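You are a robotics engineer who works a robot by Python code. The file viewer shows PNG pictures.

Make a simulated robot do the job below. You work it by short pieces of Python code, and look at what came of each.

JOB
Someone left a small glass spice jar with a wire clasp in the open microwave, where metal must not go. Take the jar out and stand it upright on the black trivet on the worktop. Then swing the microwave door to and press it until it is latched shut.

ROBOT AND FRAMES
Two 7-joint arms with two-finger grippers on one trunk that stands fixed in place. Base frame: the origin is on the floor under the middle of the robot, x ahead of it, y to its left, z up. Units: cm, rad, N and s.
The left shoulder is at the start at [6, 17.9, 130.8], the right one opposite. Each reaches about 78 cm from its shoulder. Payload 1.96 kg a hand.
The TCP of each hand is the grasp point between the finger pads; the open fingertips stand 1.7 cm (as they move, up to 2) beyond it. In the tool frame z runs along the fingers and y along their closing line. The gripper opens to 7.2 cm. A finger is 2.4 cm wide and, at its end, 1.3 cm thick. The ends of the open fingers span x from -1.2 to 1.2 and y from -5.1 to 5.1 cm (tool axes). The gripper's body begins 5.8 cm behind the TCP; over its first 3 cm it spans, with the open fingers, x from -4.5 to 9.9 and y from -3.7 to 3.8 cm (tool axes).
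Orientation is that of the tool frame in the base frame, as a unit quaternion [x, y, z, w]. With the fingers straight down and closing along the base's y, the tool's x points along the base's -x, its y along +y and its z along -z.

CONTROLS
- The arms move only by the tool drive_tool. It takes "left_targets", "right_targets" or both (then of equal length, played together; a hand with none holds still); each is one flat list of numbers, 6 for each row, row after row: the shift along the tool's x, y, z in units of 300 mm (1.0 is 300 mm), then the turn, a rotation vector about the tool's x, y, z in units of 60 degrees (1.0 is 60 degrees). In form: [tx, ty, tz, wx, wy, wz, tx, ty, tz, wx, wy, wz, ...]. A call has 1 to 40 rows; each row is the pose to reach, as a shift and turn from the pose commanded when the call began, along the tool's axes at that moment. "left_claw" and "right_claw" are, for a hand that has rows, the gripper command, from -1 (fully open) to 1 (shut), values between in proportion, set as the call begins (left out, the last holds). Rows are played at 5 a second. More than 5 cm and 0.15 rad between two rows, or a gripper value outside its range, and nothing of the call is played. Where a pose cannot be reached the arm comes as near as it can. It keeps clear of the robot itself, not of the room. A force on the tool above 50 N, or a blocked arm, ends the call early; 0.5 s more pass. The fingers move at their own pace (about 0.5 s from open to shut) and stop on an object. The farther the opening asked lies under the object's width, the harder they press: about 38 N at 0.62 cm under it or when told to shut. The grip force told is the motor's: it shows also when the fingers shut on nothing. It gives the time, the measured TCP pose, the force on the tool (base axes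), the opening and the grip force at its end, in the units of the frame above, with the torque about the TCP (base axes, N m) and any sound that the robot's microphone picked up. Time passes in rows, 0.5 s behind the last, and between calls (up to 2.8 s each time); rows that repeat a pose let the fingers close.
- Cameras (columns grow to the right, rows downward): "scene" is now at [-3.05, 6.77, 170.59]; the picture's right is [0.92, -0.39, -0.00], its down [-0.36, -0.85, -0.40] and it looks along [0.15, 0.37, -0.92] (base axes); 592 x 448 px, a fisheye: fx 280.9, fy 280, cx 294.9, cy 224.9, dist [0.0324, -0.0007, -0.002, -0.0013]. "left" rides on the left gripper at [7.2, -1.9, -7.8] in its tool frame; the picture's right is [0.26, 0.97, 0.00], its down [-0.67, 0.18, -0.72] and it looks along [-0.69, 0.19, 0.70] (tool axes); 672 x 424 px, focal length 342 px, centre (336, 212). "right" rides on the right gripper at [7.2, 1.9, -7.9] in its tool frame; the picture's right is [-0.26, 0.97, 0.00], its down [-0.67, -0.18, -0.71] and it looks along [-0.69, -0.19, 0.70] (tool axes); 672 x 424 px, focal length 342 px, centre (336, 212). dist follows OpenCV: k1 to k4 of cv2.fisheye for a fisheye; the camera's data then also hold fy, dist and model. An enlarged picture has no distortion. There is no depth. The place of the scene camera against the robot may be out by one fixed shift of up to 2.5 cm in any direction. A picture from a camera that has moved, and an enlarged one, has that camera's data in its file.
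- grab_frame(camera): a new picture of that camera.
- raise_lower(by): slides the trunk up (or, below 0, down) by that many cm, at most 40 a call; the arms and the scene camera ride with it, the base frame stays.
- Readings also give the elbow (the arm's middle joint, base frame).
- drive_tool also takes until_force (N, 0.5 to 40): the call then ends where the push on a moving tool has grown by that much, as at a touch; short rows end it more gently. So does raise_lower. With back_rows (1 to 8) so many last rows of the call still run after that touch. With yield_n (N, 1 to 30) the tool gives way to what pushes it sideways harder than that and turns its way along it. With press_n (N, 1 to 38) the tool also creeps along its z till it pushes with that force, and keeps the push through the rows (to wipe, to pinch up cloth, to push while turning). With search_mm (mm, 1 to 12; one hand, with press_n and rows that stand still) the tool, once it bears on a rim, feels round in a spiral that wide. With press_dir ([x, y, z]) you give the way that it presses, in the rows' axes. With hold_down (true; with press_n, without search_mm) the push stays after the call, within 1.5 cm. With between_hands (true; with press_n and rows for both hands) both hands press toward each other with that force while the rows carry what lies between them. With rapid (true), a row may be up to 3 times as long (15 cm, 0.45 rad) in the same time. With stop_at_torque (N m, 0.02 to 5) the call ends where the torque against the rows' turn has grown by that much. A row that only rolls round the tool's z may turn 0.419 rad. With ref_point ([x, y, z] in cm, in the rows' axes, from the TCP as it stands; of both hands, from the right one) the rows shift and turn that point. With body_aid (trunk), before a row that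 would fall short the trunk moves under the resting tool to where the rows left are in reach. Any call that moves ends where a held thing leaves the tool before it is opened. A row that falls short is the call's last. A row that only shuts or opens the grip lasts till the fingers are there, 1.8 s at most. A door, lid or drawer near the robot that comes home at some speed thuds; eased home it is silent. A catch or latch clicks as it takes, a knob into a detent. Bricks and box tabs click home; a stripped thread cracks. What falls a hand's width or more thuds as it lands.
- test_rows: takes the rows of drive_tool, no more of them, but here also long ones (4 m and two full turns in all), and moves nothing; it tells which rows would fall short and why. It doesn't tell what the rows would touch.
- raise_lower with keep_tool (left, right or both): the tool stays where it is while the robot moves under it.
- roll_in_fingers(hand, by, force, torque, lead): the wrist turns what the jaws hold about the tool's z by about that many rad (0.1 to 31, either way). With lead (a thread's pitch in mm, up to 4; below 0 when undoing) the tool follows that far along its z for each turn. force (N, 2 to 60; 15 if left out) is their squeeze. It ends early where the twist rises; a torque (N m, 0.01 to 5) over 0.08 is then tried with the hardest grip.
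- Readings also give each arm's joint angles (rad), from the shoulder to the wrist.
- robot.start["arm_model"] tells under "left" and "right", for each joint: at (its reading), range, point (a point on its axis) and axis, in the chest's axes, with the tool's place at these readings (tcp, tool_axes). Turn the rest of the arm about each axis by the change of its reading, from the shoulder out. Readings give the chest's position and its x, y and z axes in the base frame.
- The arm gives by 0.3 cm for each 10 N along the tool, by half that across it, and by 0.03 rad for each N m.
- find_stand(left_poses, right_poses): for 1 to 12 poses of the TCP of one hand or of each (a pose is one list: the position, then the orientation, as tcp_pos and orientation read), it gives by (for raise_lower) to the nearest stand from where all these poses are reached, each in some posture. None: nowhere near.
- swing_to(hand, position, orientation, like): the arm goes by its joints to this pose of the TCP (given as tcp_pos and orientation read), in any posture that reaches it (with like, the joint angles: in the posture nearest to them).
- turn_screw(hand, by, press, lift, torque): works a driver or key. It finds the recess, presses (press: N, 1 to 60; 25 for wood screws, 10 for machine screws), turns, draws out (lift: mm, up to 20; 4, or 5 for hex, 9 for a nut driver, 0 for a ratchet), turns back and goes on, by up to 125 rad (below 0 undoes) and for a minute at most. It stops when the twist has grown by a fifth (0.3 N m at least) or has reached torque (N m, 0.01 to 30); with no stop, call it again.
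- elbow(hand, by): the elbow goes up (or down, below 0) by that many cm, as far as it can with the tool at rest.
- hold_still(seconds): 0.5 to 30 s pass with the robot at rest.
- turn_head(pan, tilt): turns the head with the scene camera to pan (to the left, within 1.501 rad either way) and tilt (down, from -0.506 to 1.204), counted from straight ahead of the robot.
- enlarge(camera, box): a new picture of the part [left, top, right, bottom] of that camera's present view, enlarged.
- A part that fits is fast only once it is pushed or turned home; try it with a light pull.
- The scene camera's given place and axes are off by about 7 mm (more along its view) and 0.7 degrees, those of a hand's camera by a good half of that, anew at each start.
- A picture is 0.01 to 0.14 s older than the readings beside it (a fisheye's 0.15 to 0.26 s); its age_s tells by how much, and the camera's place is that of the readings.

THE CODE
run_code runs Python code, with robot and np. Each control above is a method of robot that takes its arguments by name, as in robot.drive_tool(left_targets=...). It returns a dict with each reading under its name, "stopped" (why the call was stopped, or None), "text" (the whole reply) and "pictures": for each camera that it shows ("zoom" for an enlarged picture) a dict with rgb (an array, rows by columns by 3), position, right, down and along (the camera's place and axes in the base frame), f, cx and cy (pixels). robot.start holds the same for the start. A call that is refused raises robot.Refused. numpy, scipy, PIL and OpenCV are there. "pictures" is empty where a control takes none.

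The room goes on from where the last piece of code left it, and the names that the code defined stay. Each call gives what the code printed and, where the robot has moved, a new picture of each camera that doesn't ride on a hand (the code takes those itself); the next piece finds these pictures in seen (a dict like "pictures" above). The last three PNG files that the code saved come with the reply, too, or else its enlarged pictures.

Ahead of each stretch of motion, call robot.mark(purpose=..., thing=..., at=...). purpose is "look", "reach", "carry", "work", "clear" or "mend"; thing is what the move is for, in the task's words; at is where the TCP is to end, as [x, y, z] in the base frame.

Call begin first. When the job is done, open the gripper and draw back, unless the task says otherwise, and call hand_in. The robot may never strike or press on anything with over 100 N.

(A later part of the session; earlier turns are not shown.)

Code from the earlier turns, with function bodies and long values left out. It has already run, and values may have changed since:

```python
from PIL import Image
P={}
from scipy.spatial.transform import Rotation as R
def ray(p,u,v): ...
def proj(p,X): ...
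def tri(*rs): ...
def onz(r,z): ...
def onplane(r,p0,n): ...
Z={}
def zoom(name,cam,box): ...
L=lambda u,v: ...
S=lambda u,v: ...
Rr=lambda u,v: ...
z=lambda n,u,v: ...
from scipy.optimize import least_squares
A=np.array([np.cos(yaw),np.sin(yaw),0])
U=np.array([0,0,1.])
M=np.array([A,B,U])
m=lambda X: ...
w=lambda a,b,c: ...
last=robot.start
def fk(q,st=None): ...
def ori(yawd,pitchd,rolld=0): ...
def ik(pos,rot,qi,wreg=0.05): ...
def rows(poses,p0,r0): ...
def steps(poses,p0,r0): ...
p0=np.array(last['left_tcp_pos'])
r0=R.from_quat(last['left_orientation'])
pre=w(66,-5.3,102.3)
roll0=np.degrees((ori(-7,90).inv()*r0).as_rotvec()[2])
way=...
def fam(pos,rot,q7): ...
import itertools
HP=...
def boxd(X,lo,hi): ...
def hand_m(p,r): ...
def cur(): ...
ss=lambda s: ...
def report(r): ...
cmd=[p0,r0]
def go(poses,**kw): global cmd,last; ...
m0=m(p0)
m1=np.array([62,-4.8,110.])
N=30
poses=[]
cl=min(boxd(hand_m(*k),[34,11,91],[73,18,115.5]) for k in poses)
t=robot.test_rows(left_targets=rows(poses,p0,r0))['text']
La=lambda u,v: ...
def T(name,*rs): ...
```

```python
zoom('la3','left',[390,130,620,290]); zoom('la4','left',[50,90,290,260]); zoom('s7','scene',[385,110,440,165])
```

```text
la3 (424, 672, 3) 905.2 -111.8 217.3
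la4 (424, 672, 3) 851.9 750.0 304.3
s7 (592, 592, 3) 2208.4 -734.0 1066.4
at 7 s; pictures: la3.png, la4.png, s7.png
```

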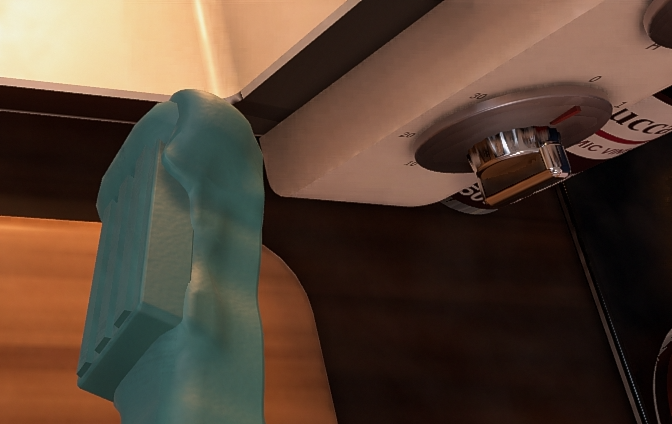

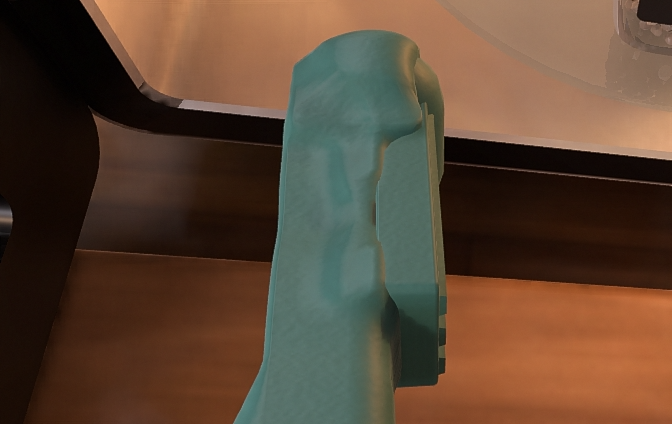

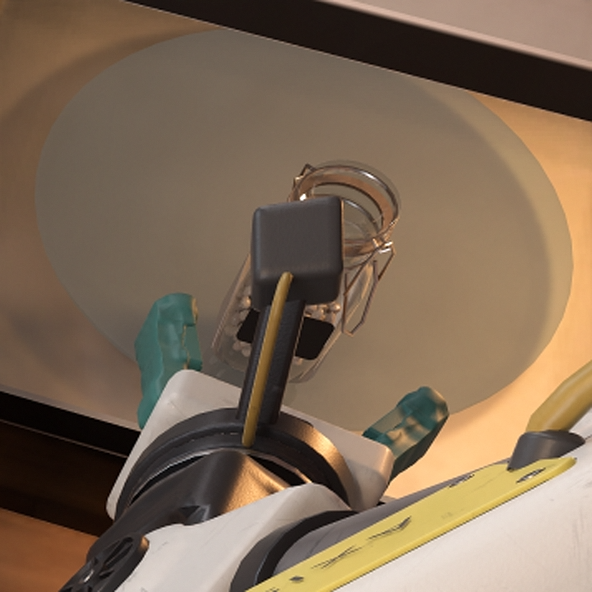

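```python
V={'L0':(P['left'],'left'),'R0':(P['right'],'right'),'S0':(P['scene'],'scene'),'La':(P['l_a'],'left')}
def view(n):
    if n in V: return V[n]
    return Z[n],{'l':'left','r':'right','s':'scene'}[n[0]]
def cray(n,u,v,E):
    p,c=view(n); o,d=ray(p,u,v); C=np.array([p['right'],p['down'],p['along']]).T
    e=E[c]; return o+C@e[:3], R.from_rotvec(C@np.radians(e[3:])).apply(d)
obs={'BR':[('l2',317,113),('r1',552,133),('s1',174,417),('la3',238,104)],
'BL':[('l3',412,91),('la4',146,104),('s6',31,361),('s5',346,332)],
'TL':[('l3',498,275),('s6',89,190),('s5',400,178)],
'TR':[('l2',281,393),('s1',259,321)],
'lTL':[('l1',358,200),('la1',237,239)],'lTR':[('l1',270,228),('la1',402,262),('s7',335,325)],
'lBL':[('l1',352,152),('la1',225,313),('s7',235,338)],'lBR':[('l1',264,180),('la1',380,335),('s7',316,362)],
'ctip':[('l1',254,228),('la1',426,278),('s7',349,332)],'ctop':[('l1',285,329),('la1',458,90),('s7',384,243)],
'panel':[('l2',269,91),('r1',459,124),('s1',184,438),('la3',272,195)],
'panelb':[('l2',289,108),('r1',486,139),('la3',259,137)],
'hob':[('L0',68.5,153.5),('R0',363.5,214.5)],
'pLt':[('La',210,204.5)],'pRt':[('la3',141,303)],'pLb':[('la4',437,386)],'pRb':[('la3',78,386)],
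'fL':[('s7',177,298)],'fR':[('s7',430,394)]}
pa,ra=cur()
free=['ctip','ctop','panel','panelb','hob']
def unpack(x):
    E={'left':x[0:6],'right':x[6:12],'scene':x[12:18]}; X={}
    a,b,c,dy,W,H=x[18:24]; e=w(-np.sin(dy),np.cos(dy),0); X['BR']=w(a,b,c);X['BL']=X['BR']+W*e;X['TL']=X['BL']+H*U;X['TR']=X['BR']+H*U
    a,b,c,dy,W,H=x[24:30]; e=w(-np.sin(dy),np.cos(dy),0); C=w(a,b,c)
    for k,sy,sz in [('lTL',1,1),('lTR',-1,1),('lBL',1,-1),('lBR',-1,-1)]: X[k]=C+sy*W/2*e+sz*H/2*U
    px,py,pz=x[30:33]
    for k,sx,sy in [('pLt',1,-1),('pRt',1,1),('pLb',-1,-1),('pRb',-1,1)]: X[k]=pa+ra.apply([sx*px,sy*py,pz])
    X['fL']=pa+ra.apply([0.2,-4.4,1.5]);X['fR']=pa+ra.apply([0.2,4.4,1.5])
    for i,k in enumerate(free): X[k]=w(*x[33+3*i:36+3*i])
    return E,X
def res(x,pr=False):
    E,X=unpack(x); out=[E['left'][:3]/.3,E['left'][3:]/.35,E['right'][:3]/.3,E['right'][3:]/.35,E['scene'][:3]/1.3,E['scene'][3:]/.6,[(x[31]-3.7)/.1]]
    for k,os in obs.items():
        for n,u,v in os:
            o,d=cray(n,u,v,E); D=X[k]-o; sg=0.08+0.001*np.linalg.norm(D)+(0.2 if k[0]=='f' else 0)
            out.append(np.cross(D,d)/sg)
            if pr and np.linalg.norm(np.cross(D,d))>.25: print(k,n,np.linalg.norm(np.cross(D,d)).round(2))
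    return np.concatenate(out)
x0=np.r_[np.zeros(18),73.5,-23,93,0,33,20,78,-7,96,-.1,3.7,2.5,1,3.7,-1.5,79,-9.7,96,79,-9,101,71,-25,92,73,-25,92,44,-42,91]
sol=least_squares(res,x0); x=sol.x; sd=np.sqrt(np.diag(np.linalg.inv(sol.jac.T@sol.jac)))
res(x,True); E,X=unpack(x); print(E); print('mw',x[18:24],sd[18:24],np.degrees(x[21])); print('label',x[24:30],sd[24:30],np.degrees(x[27])); print(x[30:33]); print({k:m(X[k]) for k in free})
```

```text
BR la3 0.28
fL s7 0.7
fR s7 0.76
{'left': array([ 0.32, -0.11, -0.72, -0.93, -0.1 , -0.28]), 'right': array([ 0.04, -0.1 , -0.03,  0.13,  0.07, -0.15]), 'scene': array([-1.47,  1.82, -1.52,  0.45, -0.24,  0.57])}
mw [ 73.57 -22.84  94.25   0.02  32.8   19.87] [0.3  0.21 0.33 0.01 0.28 0.17] 0.9199044095718703
label [76.28 -6.36 98.83  0.01  3.37  2.18] [0.51 0.13 0.5  0.03 0.1  0.11] 0.6547807999139885
[ 0.86  3.23 -2.08]
{'ctip': array([76.18, -8.58, 99.78]), 'ctop': array([ 76.8 ,  -8.07, 103.83]), 'panel': array([ 70.93, -25.27,  92.79]), 'panelb': array([ 73.47, -25.26,  92.62]), 'hob': array([ 44.72, -42.23,  91.35])}
at 7 s; pictures: none, as the robot has not moved
```

```python
def res(x,pr=False):
    E,X=unpack(x); X['fL']=pa+ra.apply([0.2,-x[-1],1.5]);X['fR']=pa+ra.apply([0.2,x[-1],1.5])
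    out=[E['left'][:3]/.3,E['left'][3:]/.35,E['right'][:3]/.3,E['right'][3:]/.35,E['scene'][:3]/1.3,E['scene'][3:]/.6]
    for k,os in obs.items():
        for n,u,v in os:
            o,d=cray(n,u,v,E); D=X[k]-o; sg=0.06+0.001*np.linalg.norm(D)+(0.2 if k[0]=='f' else 0)
            out.append(np.cross(D,d)/sg)
            if pr and np.linalg.norm(np.cross(D,d))>.18: print(k,n,np.linalg.norm(np.cross(D,d)).round(2))
    return np.concatenate(out)
sol=least_squares(res,np.r_[x0,5]); x=sol.x; sd=np.sqrt(np.diag(np.linalg.inv(sol.jac.T@sol.jac)))
res(x,True); E,X=unpack(x); print(E); print('mw',x[18:24],sd[18:24],np.degrees(x[21])); print('label',x[24:30],sd[24:30],np.degrees(x[27])); print(x[30:33],x[-1]); print({k:m(X[k]) for k in free})
c=lambda n,u,v: cray(n,u,v,E)
for zp in [94.5,95,95.5,96,96.5]:
    print(zp,'jar bottom',m(onz(c('la1',203,350),zp)),m(onz(c('la1',366,375),zp)),'l1',m(onz(c('l1',366,122),zp)),m(onz(c('l1',264,150),zp)))
    for n,pts in [('s7',[(36,190),(90,80),(215,30),(480,95),(572,260),(520,375),(460,410),(100,330)]),('La',[(178,22),(200,75),(250,116),(320,136),(380,121),(415,65),(390,10)]),('l1',[(110,262),(260,103),(420,70),(330,413),(200,375),(150,180)])]:
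        Q=np.array([m(onz(c(n,*q),zp))[:2] for q in pts]); s=least_squares(lambda y:np.linalg.norm(Q-y[:2],axis=1)-y[2],[85,-6,11]); print('   ',n,s.x,np.abs(s.fun).max().round(2))
```

```text
BR l2 0.24
BR s1 0.22
BR la3 0.27
panel s1 0.2
fL s7 0.51
fR s7 0.58
{'left': array([ 0.29,  0.01,  0.12, -0.63, -0.05, -0.33]), 'right': array([-0.01, -0.17,  0.03,  0.2 , -0.04, -0.33]), 'scene': array([-0.98,  1.5 , -0.72,  0.3 , -0.32,  0.62])}
mw [ 73.85 -22.91  93.7    0.02  32.63  19.85] [0.27 0.19 0.31 0.01 0.25 0.15] 0.9428220628136602
label [76.3  -6.47 98.47  0.01  3.32  2.15] [0.45 0.12 0.45 0.03 0.09 0.1 ] 0.8114034950434819
[ 0.78  2.85 -2.08] 4.503032569387496
{'ctip': array([76.19, -8.65, 99.43]), 'ctop': array([ 76.81,  -8.15, 103.41]), 'panel': array([ 71.28, -25.39,  92.16]), 'panelb': array([ 73.8 , -25.37,  92.01]), 'hob': array([ 45.28, -43.2 ,  90.07])}
94.5 jar bottom [77.62 -4.65 94.5 ] [77.61 -8.53 94.5 ] l1 [78.29 -4.61 94.5 ] [77.94 -8.62 94.5 ]
    s7 [87.24 -6.56 11.84] 0.17
    La [87.05 -6.51 11.88] 0.13
    l1 [87.32 -6.7  11.87] 0.27
95 jar bottom [77.21 -4.61 95.  ] [77.19 -8.41 95.  ] l1 [77.73 -4.47 95.  ] [77.39 -8.42 95.  ]
    s7 [86.67 -6.47 11.76] 0.17
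    La [86.45 -6.43 11.65] 0.13
    l1 [86.64 -6.53 11.71] 0.27
95.5 jar bottom [76.79 -4.57 95.5 ] [76.78 -8.29 95.5 ] l1 [77.18 -4.33 95.5 ] [76.83 -8.23 95.5 ]
    s7 [86.1  -6.38 11.68] 0.17
    La [85.85 -6.35 11.41] 0.13
    l1 [85.96 -6.36 11.55] 0.26
96 jar bottom [76.38 -4.52 96.  ] [76.37 -8.17 96.  ] l1 [76.62 -4.18 96.  ] [76.28 -8.03 96.  ]
    s7 [85.53 -6.29 11.61] 0.17
    La [85.25 -6.28 11.17] 0.12
    l1 [85.28 -6.19 11.38] 0.26
96.5 jar bottom [75.97 -4.48 96.5 ] [75.96 -8.05 96.5 ] l1 [76.06 -4.04 96.5 ] [75.73 -7.83 96.5 ]
    s7 [84.96 -6.2  11.53] 0.17
    La [84.64 -6.2  10.93] 0.12
    l1 [84.6  -6.01 11.22] 0.26
at 7 s; pictures: none, as the robot has not moved
```

```python
def sym(l,r_):
    rs=[]
    for k,sg in [(l,-1),(r_,1)]:
        o,d=c(*k); o=ra.inv().apply(o-pa); d=ra.inv().apply(d); f=np.array([1,sg,1]); rs.append((o*f,d*f))
    return tri(*rs)
print('pad front top',sym(('la4',428,115),('la3',157,141)))
print('pad back top',sym(('la4',438,285),('la3',141,303)))
print('pad back bot',sym(('la4',437,386),('la3',78,386)))
print('pivot',sym(('La',191,320),('La',442.5,350)))
print('tip',sym(('la4',365,31),('la3',195,90)))
for n,ps in [('la1',[(237,239),(402,262),(225,313),(380,335)]),('l1',[(358,200),(270,228),(352,152),(264,180)])]:
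    print(n,[m(onplane(c(n,*q),w(77.3,0,0),A)) for q in ps],[m(onz(c(n,*q),98.7)) for q in ps[:2]])
print('lid front top',m(onplane(c('la2',340,118),w(77.4,0,0),A)),'lid L/R',m(onplane(c('la2',259,50),w(79.5,0,0),A)),m(onplane(c('la2',439,65),w(79.5,0,0),A)))
way=[(68,-6.3,103.5,-2,20),(73,-6.6,100.8,0,20),(79.5,-6.6,98.3,0,20),(79.5,-6.6,99.5,0,20),(66,-6,101,0,20),(64,-4,110,0,20),(63,-3,123,0,20),(62,13,125,5,20),(63,35,122,20,20),(65.5,41,105,25,20),(65.5,41,96,25,20),(57,37,104,25,20)]
print(robot.test_rows(left_targets=rows([(w(*k[:3]),ori(*k[3:])) for k in way],*cmd))['text'])
```

```text
pad front top (array([0.79, 3.59, 0.53]), [0.06, 0.06])
pad back top (array([ 0.8 ,  2.84, -2.09]), [0.01, 0.01])
pad back bot (array([-0.71,  2.82, -2.14]), [0.02, 0.02])
pivot (array([ 0.85,  2.47, -4.96]), [0.01, 0.01])
tip (array([0.26, 4.95, 2.66]), [0.04, 0.04])
la1 [array([77.3 , -4.9 , 98.45]), array([77.3 , -8.36, 98.6 ]), array([77.3 , -4.95, 96.21]), array([77.3 , -8.44, 96.3 ])] [array([77.06, -4.88, 98.7 ]), array([77.2 , -8.33, 98.7 ])]
l1 [array([77.3 , -5.12, 98.74]), array([77.3 , -8.48, 98.74]), array([77.3 , -5.06, 96.55]), array([77.3 , -8.52, 96.49])] [array([77.35, -5.14, 98.7 ]), array([77.35, -8.5 , 98.7 ])]
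lid front top [ 77.4   -6.29 102.5 ] lid L/R [ 79.5   -4.42 102.15] [ 79.5   -8.67 102.77]
left hand would fall short: row 9, 10, 11, 12 (row 9: joint 1, 5 at its end (1 is at the shoulder); short by 16.8 cm and 0.192 rad; another posture of the arm reaches the last pose; with body_aid the robot looks for a place from which the rows are in reach)
at 7 s; pictures: scene
```

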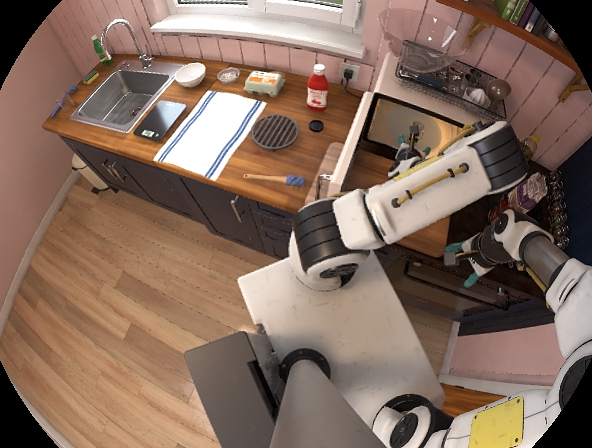

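```python
def tw(way): return robot.test_rows(left_targets=rows([(w(*k[:3]),ori(*k[3:])) for k in way],*cmd))['text']
for pt in [20,25]:
  for y1,y2,y3 in [(5,20,45),(10,28,50),(10,30,60)]:
    way=[(68,-6.3,103.5,-2,pt),(73,-6.6,100.8,0,pt),(80,-6.6,97.8,0,pt),(80,-6.6,99,0,pt),(67,-6,100,0,pt),(65,-4,110,y1,pt),(65,-2,122,y1,pt),(65,13,123,y2,pt),(65,35,122,y3-5,pt),(65.5,41,105,y3,pt),(65.5,41,95,y3,pt),(59,35,102,y3,pt)]
    print(pt,y1,y2,y3,tw(way))
print('door top',[m(onz(c('s5',*q),115.3)) for q in [(352,158),(383,161),(219,486),(256,498)]])
print('handle',[m(onz(c('s5',*q),112)) for q in [(225,472),(186,470)]])
print('rack',[m(onz(c('s6',*q),116)) for q in [(185,122),(590,220)]],[m(onz(c('s6',*q),124)) for q in [(172,80),(405,135)]])
print('trivet',[m(onz(c('s3',*q),92)) for q in [(371,171),(230,421),(302,297)]],'cap',m(onz(c('s5',178,292),91)),'ketchup',m(onz(c('s5',182,225),90)),'brush',m(onz(c('s5',135,485),91)),m(onz(c('s2',165,425),91)))
```

```text
20 5 20 45 every row is in reach
20 10 28 50 every row is in reach
20 10 30 60 every row is in reach
25 5 20 45 every row is in reach
25 10 28 50 every row is in reach
25 10 30 60 every row is in reach
door top [array([ 71.73,  14.05, 115.3 ]), array([ 72.37,  11.46, 115.3 ]), array([ 35.92,  13.54, 115.3 ]), array([ 35.97,  10.75, 115.3 ])]
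handle [array([ 39.39,  13.92, 112.  ]), array([ 38.43,  16.76, 112.  ])]
rack [array([ 80.26,   4.49, 116.  ]), array([ 80.88, -26.02, 116.  ])] [array([ 72.47,   6.68, 124.  ]), array([ 72.79,  -9.12, 124.  ])]
trivet [array([72.96, 42.76, 92.  ]), array([57.04, 42.71, 92.  ]), array([64.74, 42.64, 92.  ])] cap [74.4  29.57 91.  ] ketchup [85.47 33.15 90.  ] brush [48.24 24.48 91.  ] [42.67 44.31 91.  ]
at 7 s; pictures: scene
```

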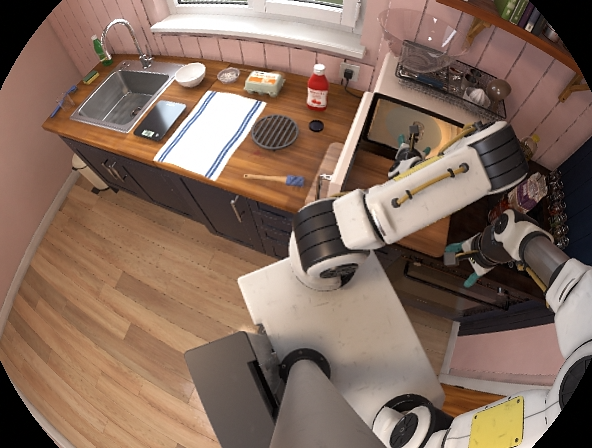

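```python
from scipy.interpolate import PchipInterpolator, make_interp_spline
def path(way,n,ease=True):
    W=np.array(way,float); d=np.r_[0,np.cumsum(np.linalg.norm(np.diff(W[:,:3],axis=0),axis=1)+0.1*np.linalg.norm(np.diff(W[:,3:],axis=0),axis=1))]
    f=PchipInterpolator(d/d[-1],W); t=np.arange(1,n+1)/n
    s=0.3*t+0.7*ss(t) if ease else t
    return [(w(*k[:3]),ori(*k[3:])) for k in f(s)]
robot.mark(purpose='reach',thing='glass spice jar',at=[float(v) for v in w(80,-6.6,97.6)])
r=go(path([(62,-4.8,110,-7,20),(67.5,-6.2,103.6,-2,22),(73,-6.6,100.4,0,22)],10))
P['l_b']=robot.grab_frame(camera='left')['pictures']['left']; V['Lb']=(P['l_b'],'left')
Image.fromarray(P['l_b']['rgb']).resize((1344,848),Image.LANCZOS).save('lb.png')
zoom('lb1','left',[210,0,460,170]);
```

```text
steps (np.float64(1.95000168406635), 0.02038976579063784)
stopped None | tcp(m) [ 72.83  -6.45 100.46] yaw 0.4 pitch 22.1 yz 0.000 F(m) [ 0.35  0.5  -0.4 ] w 7.2 0.1 q [-0.021, 1.368, -0.508, 1.511, -2.562, 0.661, 0.286] elbow [ 37.11  -9.71 133.16] chest [0.12, 0.04, 130.74]
lb1 (424, 672, 3) 851.9 338.5 528.8
at 10 s; pictures: scene, lb.png, lb1.png
```

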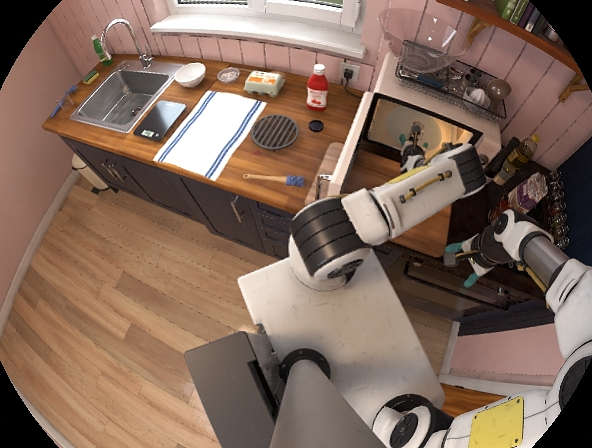

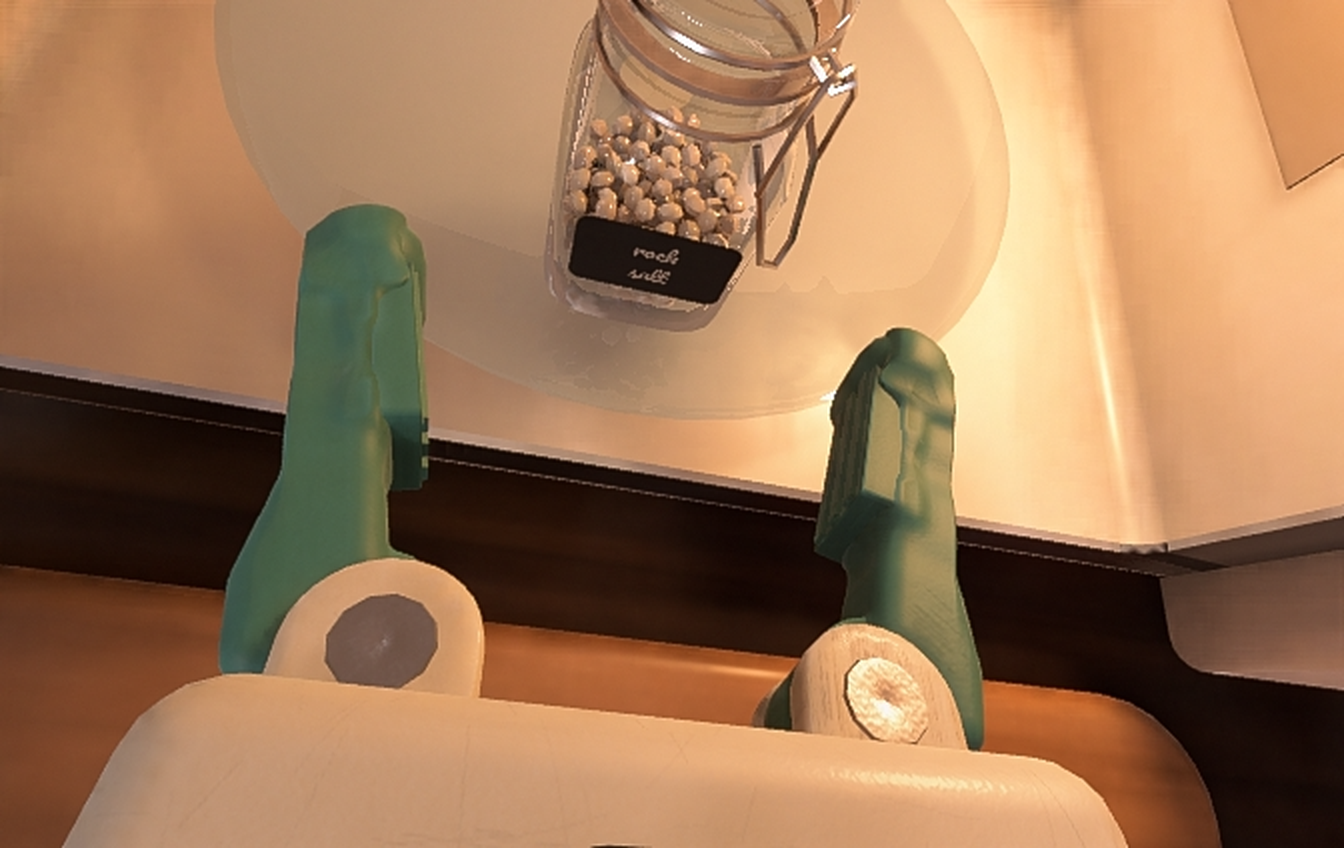

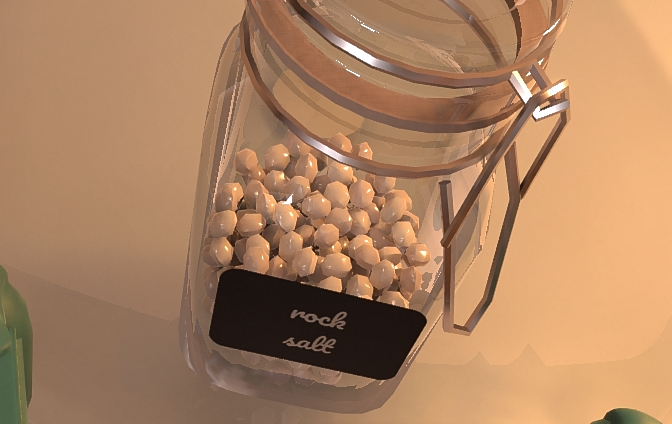

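```python
for k,q in {'lTL':(220,265),'lTR':(431,314),'lBL':(206,342),'lBR':(393,384),'ctip':(459,331),'ctop':(545,100)}.items(): obs[k].append(('lb1',)+q)
obs['BR'].append(('Lb',572,277)); obs['panelb'].append(('Lb',580.5,288.5))
sol=least_squares(res,x); x=sol.x; sd=np.sqrt(np.diag(np.linalg.inv(sol.jac.T@sol.jac)))
res(x,True); E,X=unpack(x); print(E); print('mw',x[18:24],sd[18:24],np.degrees(x[21])); print('label',x[24:30],sd[24:30],np.degrees(x[27])); print(x[30:33],x[-1]); print({k:m(X[k]) for k in free})
T('bl',c('lb1',188,380),c('la1',200,345)); T('br',c('lb1',380,410),c('la1',368,372))
for zp in [94.5,95,95.5,96]:
    print(zp,'jar bottom',[m(onz(c('lb1',*q),zp)) for q in [(180,345),(225,391),(335,412),(385,400)]],[m(onz(c('la1',*q),zp)) for q in [(192,318),(228,360),(335,375),(380,360)]])
    for n,pts in [('La',[(178,22),(200,75),(250,116),(320,136),(380,121),(415,65),(390,10)]),('Lb',[(107.5,15),(125,75),(150,115),(250,189),(350,209),(410,203),(480,160),(505,90),(475,5)])]:
        Q=np.array([m(onz(c(n,*q),zp))[:2] for q in pts]); s=least_squares(lambda y:np.linalg.norm(Q-y[:2],axis=1)-y[2],[85,-6,11]); print('   ',n,s.x,np.abs(s.fun).max().round(2))
```

```text
BR l2 0.28
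BR s1 0.23
BR la3 0.3
panel s1 0.2
fL s7 0.5
fR s7 0.59
{'left': array([ 0.31,  0.12, -0.02, -0.5 , -0.07, -0.42]), 'right': array([-0.01, -0.15,  0.03,  0.18, -0.05, -0.34]), 'scene': array([-1.09,  1.63, -0.99,  0.3 , -0.31,  0.55])}
mw [ 73.87 -22.94  93.72   0.02  32.73  19.9 ] [0.18 0.13 0.24 0.   0.17 0.11] 1.0696779854026672
label [76.53 -6.48 98.27  0.02  3.38  2.17] [0.23 0.07 0.26 0.02 0.07 0.08] 1.0035213062112756
[ 0.79  2.87 -2.21] 4.518902137310112
{'ctip': array([76.63, -8.76, 99.03]), 'ctop': array([ 77.19,  -8.23, 103.11]), 'panel': array([ 71.27, -25.42,  92.18]), 'panelb': array([ 73.82, -25.41,  92.01]), 'hob': array([ 45.18, -43.1 ,  90.27])}
bl [76.44 -4.5  96.03] [0.09, 0.09]
br [77.26 -8.48 95.07] [0.04, 0.04]
94.5 jar bottom [array([78.07, -4.25, 94.5 ]), array([77.23, -5.33, 94.5 ]), array([77.32, -7.69, 94.5 ]), array([77.89, -8.75, 94.5 ])] [array([78.51, -4.32, 94.5 ]), array([77.45, -5.21, 94.5 ]), array([77.48, -7.76, 94.5 ]), array([78.14, -8.87, 94.5 ])]
    La [87.14 -6.48 11.97] 0.14
    Lb [87.15 -6.47 12.41] 0.06
95 jar bottom [array([77.75, -4.27, 95.  ]), array([76.94, -5.32, 95.  ]), array([77.02, -7.59, 95.  ]), array([77.57, -8.62, 95.  ])] [array([78.08, -4.29, 95.  ]), array([77.04, -5.15, 95.  ]), array([77.07, -7.65, 95.  ]), array([77.71, -8.74, 95.  ])]
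    La [86.53 -6.4  11.73] 0.14
    Lb [86.54 -6.42 12.01] 0.06
95.5 jar bottom [array([77.43, -4.29, 95.5 ]), array([76.65, -5.3 , 95.5 ]), array([76.73, -7.5 , 95.5 ]), array([77.26, -8.5 , 95.5 ])] [array([77.65, -4.25, 95.5 ]), array([76.63, -5.1 , 95.5 ]), array([76.66, -7.55, 95.5 ]), array([77.29, -8.62, 95.5 ])]
    La [85.93 -6.32 11.49] 0.13
    Lb [85.93 -6.37 11.61] 0.06
96 jar bottom [array([77.11, -4.31, 96.  ]), array([76.35, -5.29, 96.  ]), array([76.43, -7.41, 96.  ]), array([76.95, -8.37, 96.  ])] [array([77.21, -4.22, 96.  ]), array([76.22, -5.05, 96.  ]), array([76.25, -7.45, 96.  ]), array([76.87, -8.49, 96.  ])]
    La [85.32 -6.24 11.25] 0.13
    Lb [85.32 -6.32 11.21] 0.06
at 10 s; pictures: none, as the robot has not moved
```

```python
r=go(path([(73,-6.6,100.4,0,22),(76.5,-6.6,99.1,0.3,22),(79.5,-6.6,98.3,0.5,22)],7),until_force=6)
if not r['stopped']:
    r=go([tuple(cmd)]*2,left_claw=-0.05)
def lshot(n):
    P[n]=robot.grab_frame(camera='left')['pictures']['left']; V[n]=(P[n],'left')
    Image.fromarray(P[n]['rgb']).resize((1344,848),Image.LANCZOS).save(n+'.png')
lshot('Lc'); print(r['text'])
```

```text
steps (np.float64(1.3085515278896016), 0.0016942422119860764)
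stopped None | tcp(m) [79.36 -6.55 98.59] yaw 0.5 pitch 22.2 yz 0.000 F(m) [ 0.78 -0.2  -0.6 ] w 7.2 0.0 q [0.113, 1.573, -0.555, 1.073, -2.436, 0.466, 0.15] elbow [ 39.43  -6.36 127.94] chest [0.37, 0.2, 130.7]
steps (np.float64(0.0), 0.0)
stopped None | tcp(m) [79.44 -6.62 98.58] yaw 0.7 pitch 21.9 yz -0.004 F(m) [0.35 0.22 0.  ] w 4.47 36.9 q [0.11, 1.574, -0.559, 1.072, -2.428, 0.468, 0.145] elbow [ 38.96  -6.49 127.87] chest [0.38, 0.21, 130.7]
time_s: 14.9
left_tcp_pos: [61.57, 50.64, 98.58]
left_orientation: [0.766, 0.315, 0.517, -0.215]
left_wrist_force: [0.1, 0.4, 0.0]
left_mean force: [-0.23, 0.35, 0.24]
left_moment: [0.0, -0.01, -0.01]
left_gripper_width: 4.47
left_finger_force: 36.9
left_joint angles: [0.11, 1.574, -0.559, 1.072, -2.428, 0.468, 0.145]
left_elbow: [32.45, 22.51, 127.87]
right_tcp_pos: [33.9, 4.22, 117.5]
right_orientation: [0.0, 1.0, -0.001, -0.001]
right_wrist_force: [0.2, -0.1, -0.3]
right_mean force: [-0.06, -0.08, -0.21]
right_moment: [0.01, -0.03, -0.01]
right_gripper_width: 7.21
right_finger_force: 0.1
right_joint angles: [-0.539, 0.271, 0.143, 2.079, -0.056, 0.796, 0.716]
right_elbow: [14.69, -12.51, 155.85]
left joints allow a turn about the tool's z of: [4.538, -3.665]
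trunk travel left (down, up): [-85.3, 13.7]
chest position: [0.38, 0.21, 130.7]
chest axes: [[1.0, 0.0, -0.0021], [0.0, 1.0, -0.0012], [0.0021, 0.0012, 1.0]]
head pan, tilt: [1.171, 1.162]
at 15 s; pictures: scene, Lc.png
```

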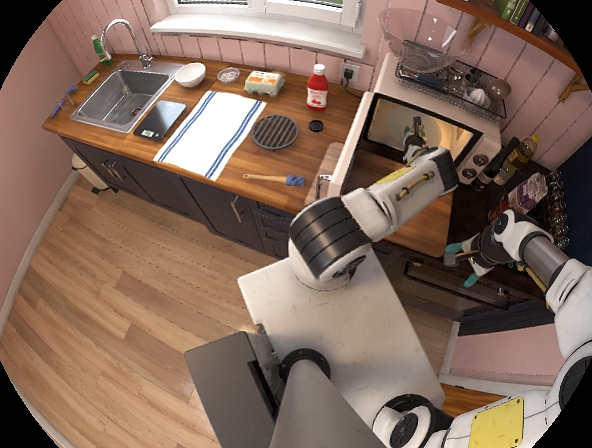

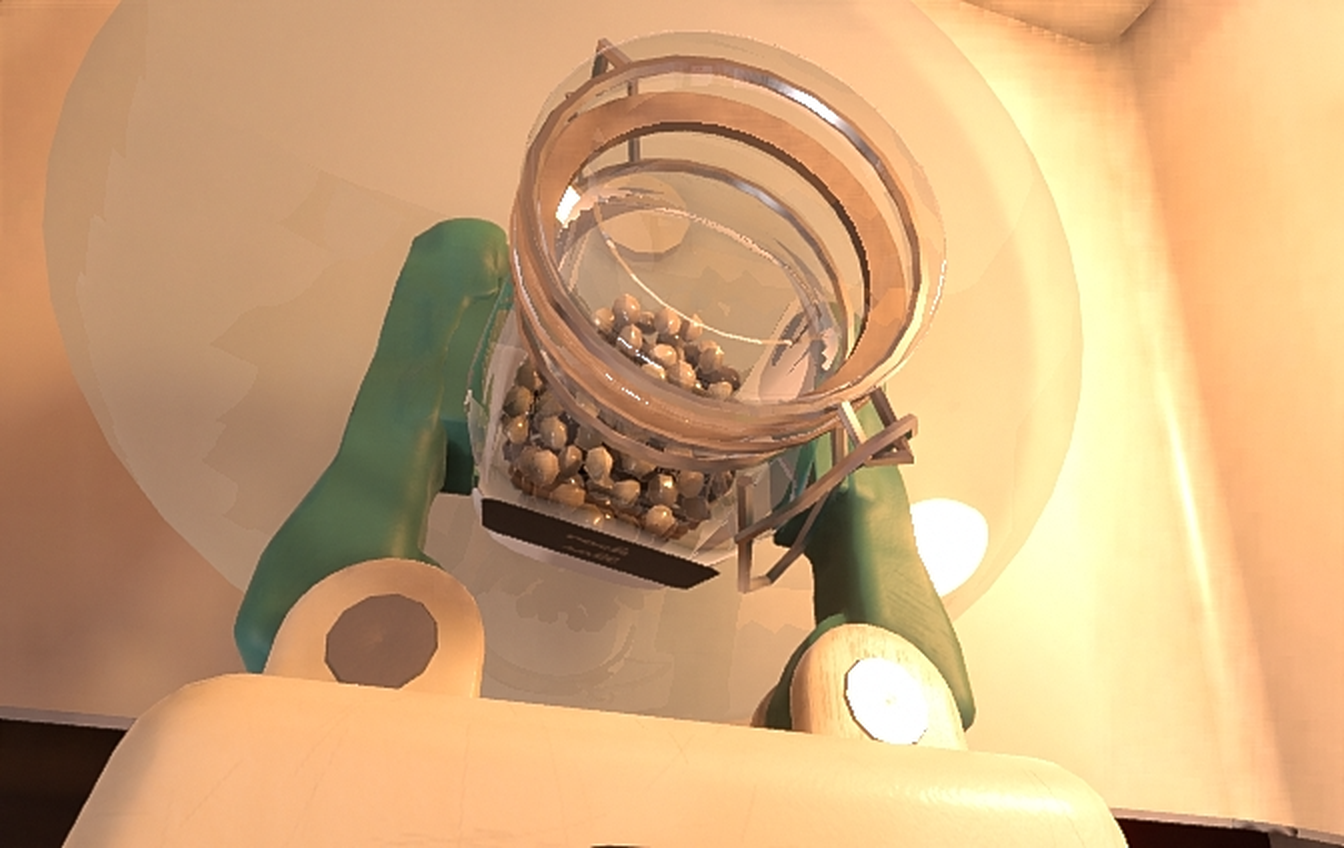

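```python
pg,rg=cur()
print('bowl',[[m(onz(c('S0',*q),zz)) for q in [(379,25),(400,50),(430,60),(472,45)]] for zz in [130,135]])
out=[(w(79.45,-6.6,98.9),ori(.5,22))]+path([(79.3,-6.6,99.2,.5,22),(77,-6.6,99.6,.5,22),(72,-6.4,99.9,.5,22),(67,-6,101.5,1,22)],8,ease=False)
over=path([(67,-6,101.5,1,22),(64.5,-4.5,110,5,22),(64,-0.5,120.5,10,22),(64,13,124,24,22),(64,30,122,40,22),(64.5,39.5,114,45,22),(64.8,42.6,101.5,45,22)],32)
JP=np.array(list(itertools.product([-3.2,1.8],[-2.5,2.5],[-3,6])))
JT=rg.inv().apply(JP@M)
HP0=HP.copy(); HP=np.r_[HP0,JT]
cl=min(min(boxd(hand_m(*k),[35,10.7,91],[73,14.2,115.6]),boxd(hand_m(*k),[36,14,91],[41,18,113])) for k in over)
cl2=min(boxd(hand_m(*k),[73.5,-35,91],[110,13,140]) for k in over)
t=robot.test_rows(left_targets=rows(out[1::2]+over,*cmd))['text']; print(cl,cl2,t)
if cl>3.5 and cl2>3 and t.startswith('every'):
    robot.mark(purpose='carry',thing='glass spice jar',at=[float(v) for v in w(65,43,95)])
    r=go(out)
    if not r['stopped'] and r['left_gripper_width']>4.2:
        r=go(over)
    lshot('Ld'); zoom('s8','scene',[240,95,320,170])
```

```text
bowl [[array([ 90.49,  16.4 , 130.  ]), array([ 77.56,   7.8 , 130.  ]), array([ 77.77,  -1.13, 130.  ]), array([101.01, -15.38, 130.  ])], [array([ 79.46,  15.28, 135.  ]), array([ 68.11,   7.73, 135.  ]), array([ 68.3,  -0.1, 135. ]), array([ 88.69, -12.61, 135.  ])]]
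4.773706479661547 4.686597315857284 every row is in reach
steps (np.float64(1.8105282585700815), 0.0038017133499187302)
stopped None | tcp(m) [ 66.73  -5.93 101.77] yaw 1.1 pitch 22.1 yz -0.003 F(m) [-0.36  0.49 -2.1 ] w 4.47 37.0 q [-0.143, 1.253, -0.499, 1.805, -2.541, 0.791, 0.342] elbow [ 34.32 -11.5  136.12] chest [0.35, 0.16, 130.73]
steps (np.float64(3.4164867994244696), 0.05949710950731861)
stopped None | tcp(m) [ 64.66  42.64 101.58] yaw 44.9 pitch 22.0 yz 0.006 F(m) [-0.36  0.21 -2.2 ] w 4.47 37.2 q [0.869, 1.353, -0.548, 1.532, -2.766, 0.688, 0.429] elbow [ 43.4   12.83 133.66] chest [0.13, 0.26, 130.68]
s8 (592, 592, 3) 1923.9 407.2 970.6
at 24 s; pictures: scene, Ld.png, s8.png
```

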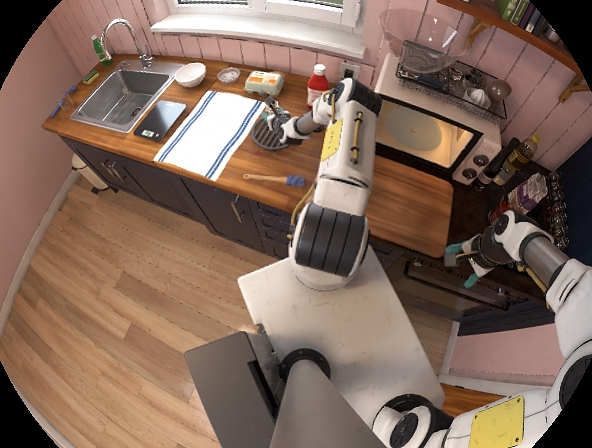

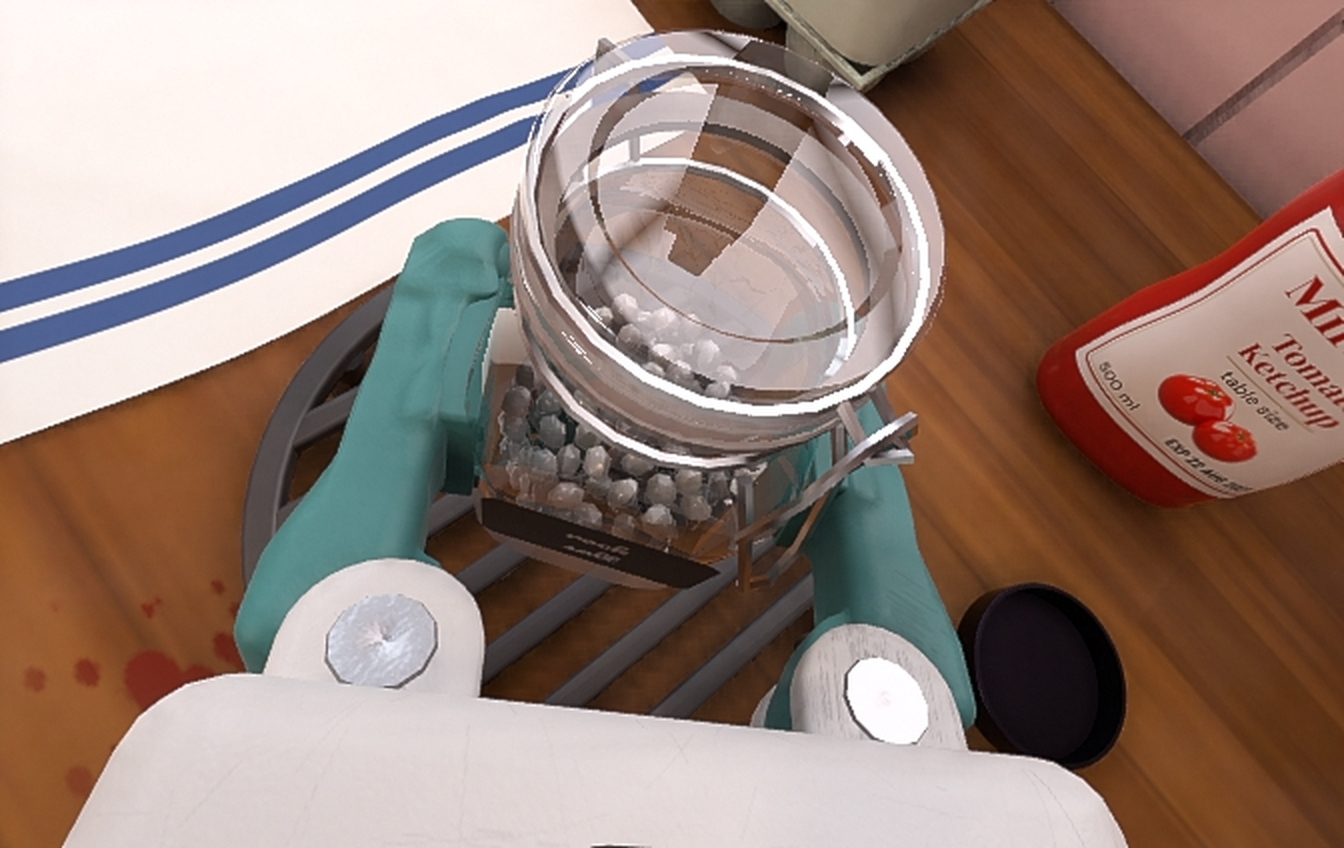

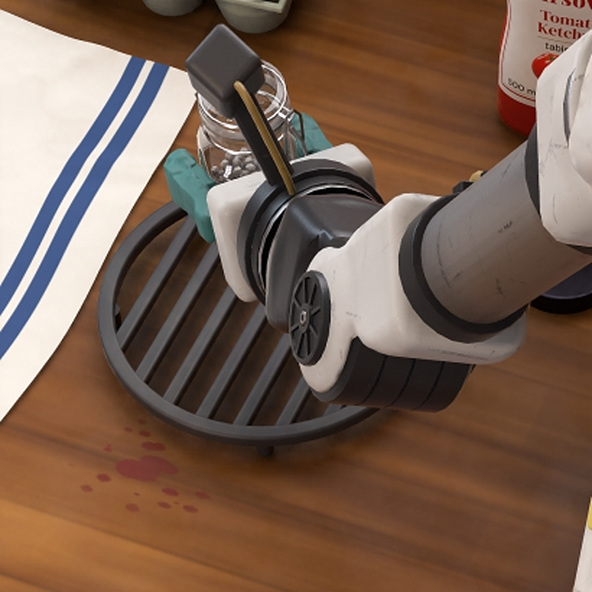

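```python
D=lambda u,v: c('Ld',u/2,v/2)
T('stain1',D(35,679),c('s3',95,507)); T('stain2',D(87,672),c('s3',115,495)); T('cap',D(1045,675),c('s5',178,292))
for zt in [91.5,92,92.5,93]:
    print(zt,'bars',[m(onz(D(*q),zt))[:2] for q in [(320,417),(450,510),(492,564),(495,648),(590,583),(565,695),(690,595),(675,700),(800,592)]],'rim',m(onz(D(262,440),zt)))
    print('   scene',[m(onz(c('s3',*q),zt))[:2] for q in [(232,175),(284,163),(328,162),(371,171),(408,186),(302,297)]])
```

```text
stain1 [51.82 47.35 89.74] [0.09, 0.09]
stain2 [52.76 46.81 89.75] [0.08, 0.08]
cap [74.16 29.61 91.24] [0.04, 0.04]
91.5 bars [array([60.58, 49.08]), array([61.99, 44.83]), array([62.08, 42.9 ]), array([60.92, 41.  ]), array([63.96, 40.86]), array([61.69, 38.89]), array([66.11, 38.82]), array([63.97, 36.88]), array([68.96, 36.79])] rim [59.06 49.27 91.5 ]
   scene [array([70.61, 49.17]), array([72.23, 47.18]), array([73.08, 45.25]), array([73.33, 43.12]), array([73.12, 41.11]), array([65.04, 43.  ])]
92 bars [array([60.57, 48.86]), array([61.95, 44.72]), array([62.04, 42.84]), array([60.9 , 40.98]), array([63.86, 40.84]), array([61.65, 38.92]), array([65.96, 38.86]), array([63.88, 36.97]), array([68.74, 36.88])] rim [59.08 49.05 92.  ]
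   scene [array([70.17, 48.9 ]), array([71.78, 46.93]), array([72.62, 45.01]), array([72.87, 42.89]), array([72.66, 40.9 ]), array([64.63, 42.77])]
92.5 bars [array([60.56, 48.64]), array([61.9, 44.6]), array([61.99, 42.77]), array([60.88, 40.97]), array([63.77, 40.83]), array([61.61, 38.96]), array([65.81, 38.9 ]), array([63.78, 37.06]), array([68.52, 36.97])] rim [59.11 48.82 92.5 ]
   scene [array([69.72, 48.64]), array([71.33, 46.68]), array([72.16, 44.78]), array([72.41, 42.67]), array([72.2 , 40.69]), array([64.22, 42.55])]
93 bars [array([60.55, 48.41]), array([61.86, 44.49]), array([61.94, 42.71]), array([60.87, 40.95]), array([63.67, 40.82]), array([61.58, 39.  ]), array([65.66, 38.94]), array([63.68, 37.15]), array([68.29, 37.06])] rim [59.14 48.59 93.  ]
   scene [array([69.28, 48.37]), array([70.87, 46.42]), array([71.7 , 44.54]), array([71.95, 42.44]), array([71.74, 40.47]), array([63.81, 42.32])]
at 24 s; pictures: none, as the robot has not moved
```

```python
ps=path([(64.8,42.6,101.5,45,22),(65.2,42.35,98.5,45,22),(65.2,42.33,96,45,22)],11,ease=False)+[(w(65.2,42.33,zz),ori(45,22)) for zz in np.r_[95.7,np.arange(95.5,93.9,-0.15)]]
r=go(ps,until_force=2.5); print(r['text']); lshot('Le'); zoom('s9','scene',[240,95,320,170]);
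```

```text
steps (np.float64(0.5082638732350492), 0.0)
stopped stopped in row 19 (left hand): the force on the tool changed by as much as was asked; the commanded pose now lies on the row's line, as far along as the tool got | tcp(m) [64.98 42.42 95.18] yaw 44.8 pitch 22.0 yz 0.005 F(m) [ 0.   -0.14 -1.5 ] w 4.47 37.0 q [0.906, 1.569, -0.522, 1.316, -2.649, 0.691, 0.377] elbow [ 43.11  14.04 127.66] chest [0.14, 0.27, 130.67]
time_s: 28.5
left_tcp_pos: [17.01, 75.71, 95.18]
left_orientation: [0.59, 0.583, 0.4, -0.391]
left_wrist_force: [0.1, -0.1, -1.5]
left_moment: [0.0, 0.0, -0.01]
left_gripper_width: 4.47
left_finger_force: 37.0
left_joint angles: [0.906, 1.569, -0.522, 1.316, -2.649, 0.691, 0.377]
left_elbow: [21.12, 40.12, 127.66]
right_tcp_pos: [33.9, 4.25, 117.5]
right_orientation: [0.0, 1.0, -0.001, -0.001]
right_wrist_force: [-0.8, 0.5, -0.8]
right_moment: [-0.01, 0.04, -0.01]
right_gripper_width: 7.21
right_finger_force: 0.0
right_joint angles: [-0.536, 0.276, 0.143, 2.079, -0.054, 0.792, 0.71]
right_elbow: [14.77, -11.88, 155.88]
left joints allow a turn about the tool's z of: [2.094, -3.142]
trunk travel left (down, up): [-85.4, 13.6]
chest position: [0.14, 0.27, 130.67]
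chest axes: [[1.0, 0.0, -0.0011], [0.0, 1.0, -0.0023], [0.0011, 0.0023, 1.0]]
head pan, tilt: [1.171, 1.162]
stopped in row 19 (left hand): the force on the tool changed by as much as was asked; the commanded pose now lies on the row's line, as far along as the tool got
s9 (592, 592, 3) 1923.9 407.2 970.6
at 28 s; pictures: scene, Le.png, s9.png
```

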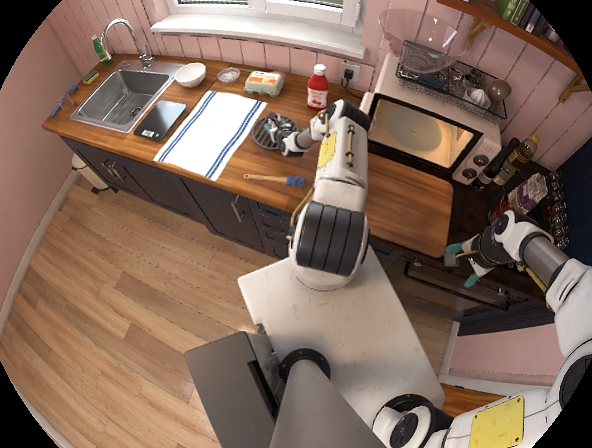

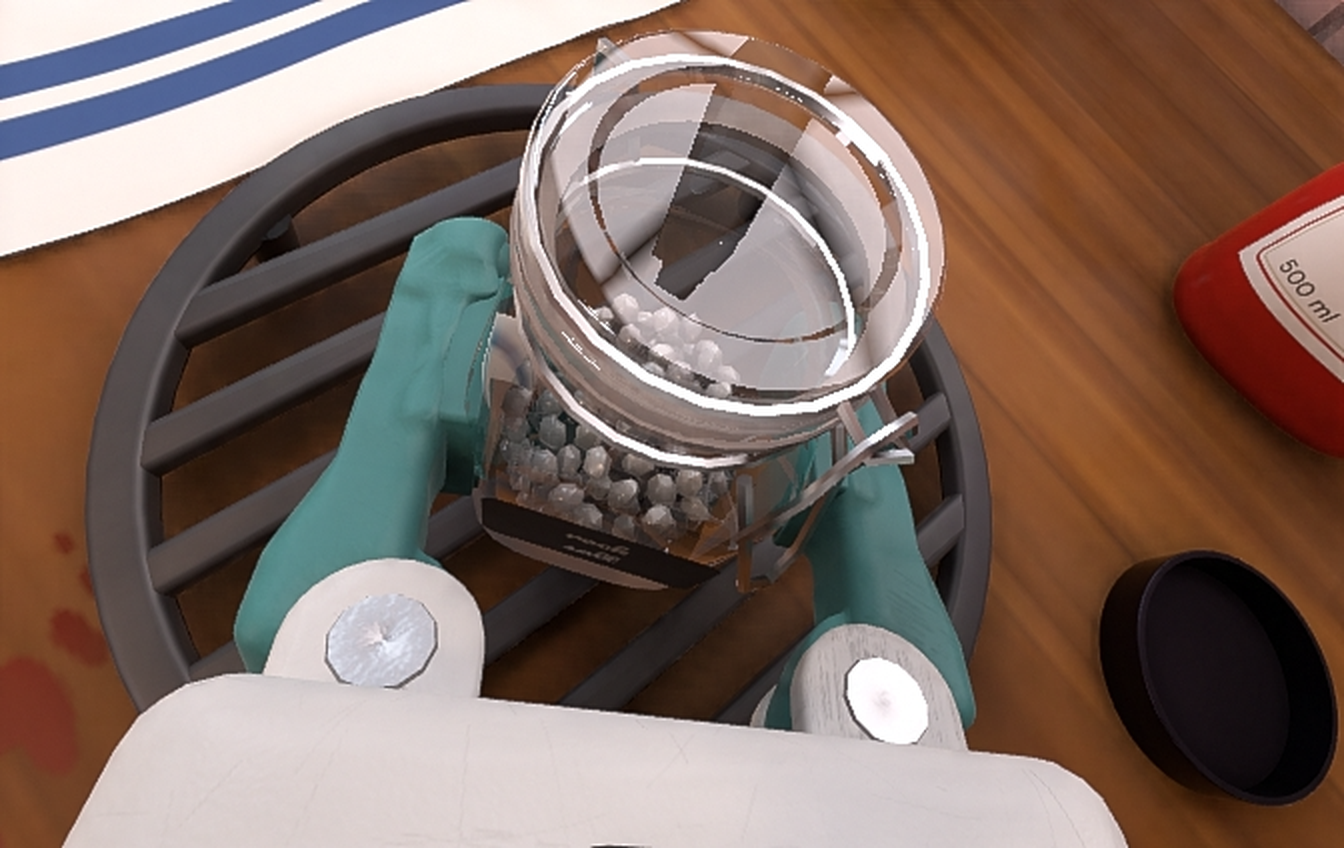

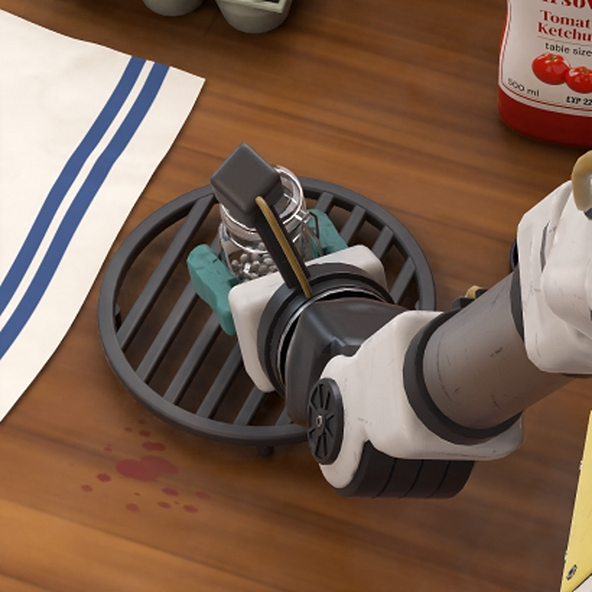

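```python
HP=HP0.copy()
H=np.array([73.0,11.5])
def doorpose(th,rho,gap,head,pitch=25,zz=104.5):
    # th: door opening in degrees; fingertip 'gap' off the outer face
    t=np.radians(th-1.0); e=np.array([-np.sin(t),-np.cos(t)]); n=np.array([-np.cos(t),np.sin(t)])
    tip=H+rho*e+(2.6+gap)*n; rr=ori(head,pitch)
    return w(tip[0],tip[1],zz)-rr.apply([0,0,2.2]),rr
qn=np.array(last['left_joint angles'])
pr=(w(57.5,35.5,106),ori(42,32)); qa,e=ik(*pr,qn); print('retreat',qa,e,m(fk(qa)[2][3]))
ps_=doorpose(90,24,5,-62)
for q7 in [-2.9,-2.7,-2.5,-2.3,-2.1]:
    qb,e=fam(*ps_,q7); pts=fk(qb)[2]; print(qb,round(e,2),m(pts[3]),m(pts[5]))
qb,e=fam(*ps_,-2.6)
for s in np.linspace(0,1,11):
    p,Rm,pts=fk(qa+(qb-qa)*s); hm=hand_m(p,R.from_matrix(Rm))
    print(m(p),'door %.1f handle %.1f jar %.1f low %.1f'%(boxd(hm,[35,10.7,91],[73,14.2,115.6]),boxd(hm,[36,14,91],[41,18,113]),boxd(hm,[61,38.5,92],[68,45.5,101]),hm[:,2].min()))
q=qb
for th in [90,75,60,45,30,15,0]:
    k=doorpose(th,28-4*th/90,0,-8-54*th/90); q,e=ik(*k,q); pts=fk(q)[2]; print(th,m(k[0]),q,round(e,2),m(pts[3]),m(pts[5]))
```

```text
retreat [ 1.65  0.91  0.37  2.06 -2.84  0.87 -0.4 ] 0.012651824717956906 [ 32.72  25.85 144.67]
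[ 1.63  0.98 -0.01  1.92 -2.03 -1.24 -2.9 ] 0.0 [ 32.85  27.05 142.9 ] [ 39.93  35.48 113.38]
[ 2.03  1.05  0.41  1.92 -2.38 -0.99 -2.7 ] 0.0 [ 25.98  32.01 141.41] [ 39.93  35.48 113.38]
[ 2.24  1.16  0.64  1.92 -2.67 -0.88 -2.5 ] 0.0 [ 21.5   34.25 138.9 ] [ 39.93  35.48 113.38]
[ 2.39  1.28  0.79  1.92 -2.93 -0.82 -2.3 ] 0.0 [ 18.11  35.35 136.1 ] [ 39.93  35.48 113.37]
[ 0.38  2.28 -1.4   1.92  0.05 -2.55 -2.1 ] 0.0 [ 36.77   4.14 112.69] [ 39.93  35.48 113.37]
[ 57.5  35.5 106. ] door 2.8 handle 2.8 jar 7.0 low 104.1
[ 56.04  34.84 103.09] door 4.0 handle 2.2 jar 6.6 low 100.6
[ 54.56  33.67 100.71] door 5.5 handle 2.6 jar 6.8 low 98.0
[53.15 32.07 98.93] door 7.4 handle 4.5 jar 7.3 low 96.3
[51.9  30.17 97.83] door 9.7 handle 6.0 jar 8.1 low 95.6
[50.84 28.1  97.44] door 8.5 handle 7.4 jar 8.9 low 95.1
[49.98 26.02 97.77] door 6.3 handle 6.6 jar 11.2 low 95.0
[49.33 24.08 98.8 ] door 4.5 handle 5.1 jar 13.2 low 95.7
[ 48.82  22.43 100.47] door 3.2 handle 3.8 jar 14.4 low 97.4
[ 48.39  21.18 102.72] door 2.4 handle 2.9 jar 15.4 low 100.1
[ 47.93  20.44 105.43] door 2.0 handle 2.2 jar 16.0 low 103.6
90 [ 48.02  15.44 105.43] [ 2.15  1.11  0.6   2.06 -2.46 -0.77 -2.66] 0.0 [ 23.76  33.26 140.22] [ 40.02  30.48 113.38]
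75 [ 47.37   8.79 105.43] [ 2.23  1.19  0.71  2.31 -2.11 -0.45 -2.98] 0.18 [ 21.99  34.34 138.28] [ 37.29  22.52 113.4 ]
60 [ 48.51   2.07 105.43] [ 2.23  1.44  0.88  2.32 -2.06 -0.14 -2.98] 3.68 [ 22.5   35.31 132.02] [ 39.87  16.63 113.52]
45 [ 51.44  -4.25 105.43] [ 2.23  1.99  1.02  2.4  -2.84  0.62 -2.41] 2.41 [ 22.43  32.13 117.98] [ 39.77   5.97 115.26]
30 [ 56.01  -9.69 105.43] [ 2.23  2.56  1.13  2.24 -2.84  0.86 -2.8 ] 3.33 [ 21.44  21.83 107.28] [ 43.41   0.54 114.83]
15 [ 61.96 -13.81 105.43] [-0.    0.98 -0.23  1.98 -2.84  0.89  0.13] 0.06 [ 34.78  -7.73 142.92] [ 45.64  -8.89 113.37]
0 [ 68.91 -16.26 105.43] [-0.02  1.11 -0.26  1.62 -2.53  0.66 -0.05] 0.0 [ 35.6   -8.81 139.77] [ 52.04 -13.89 113.37]
at 28 s; pictures: none, as the robot has not moved
```

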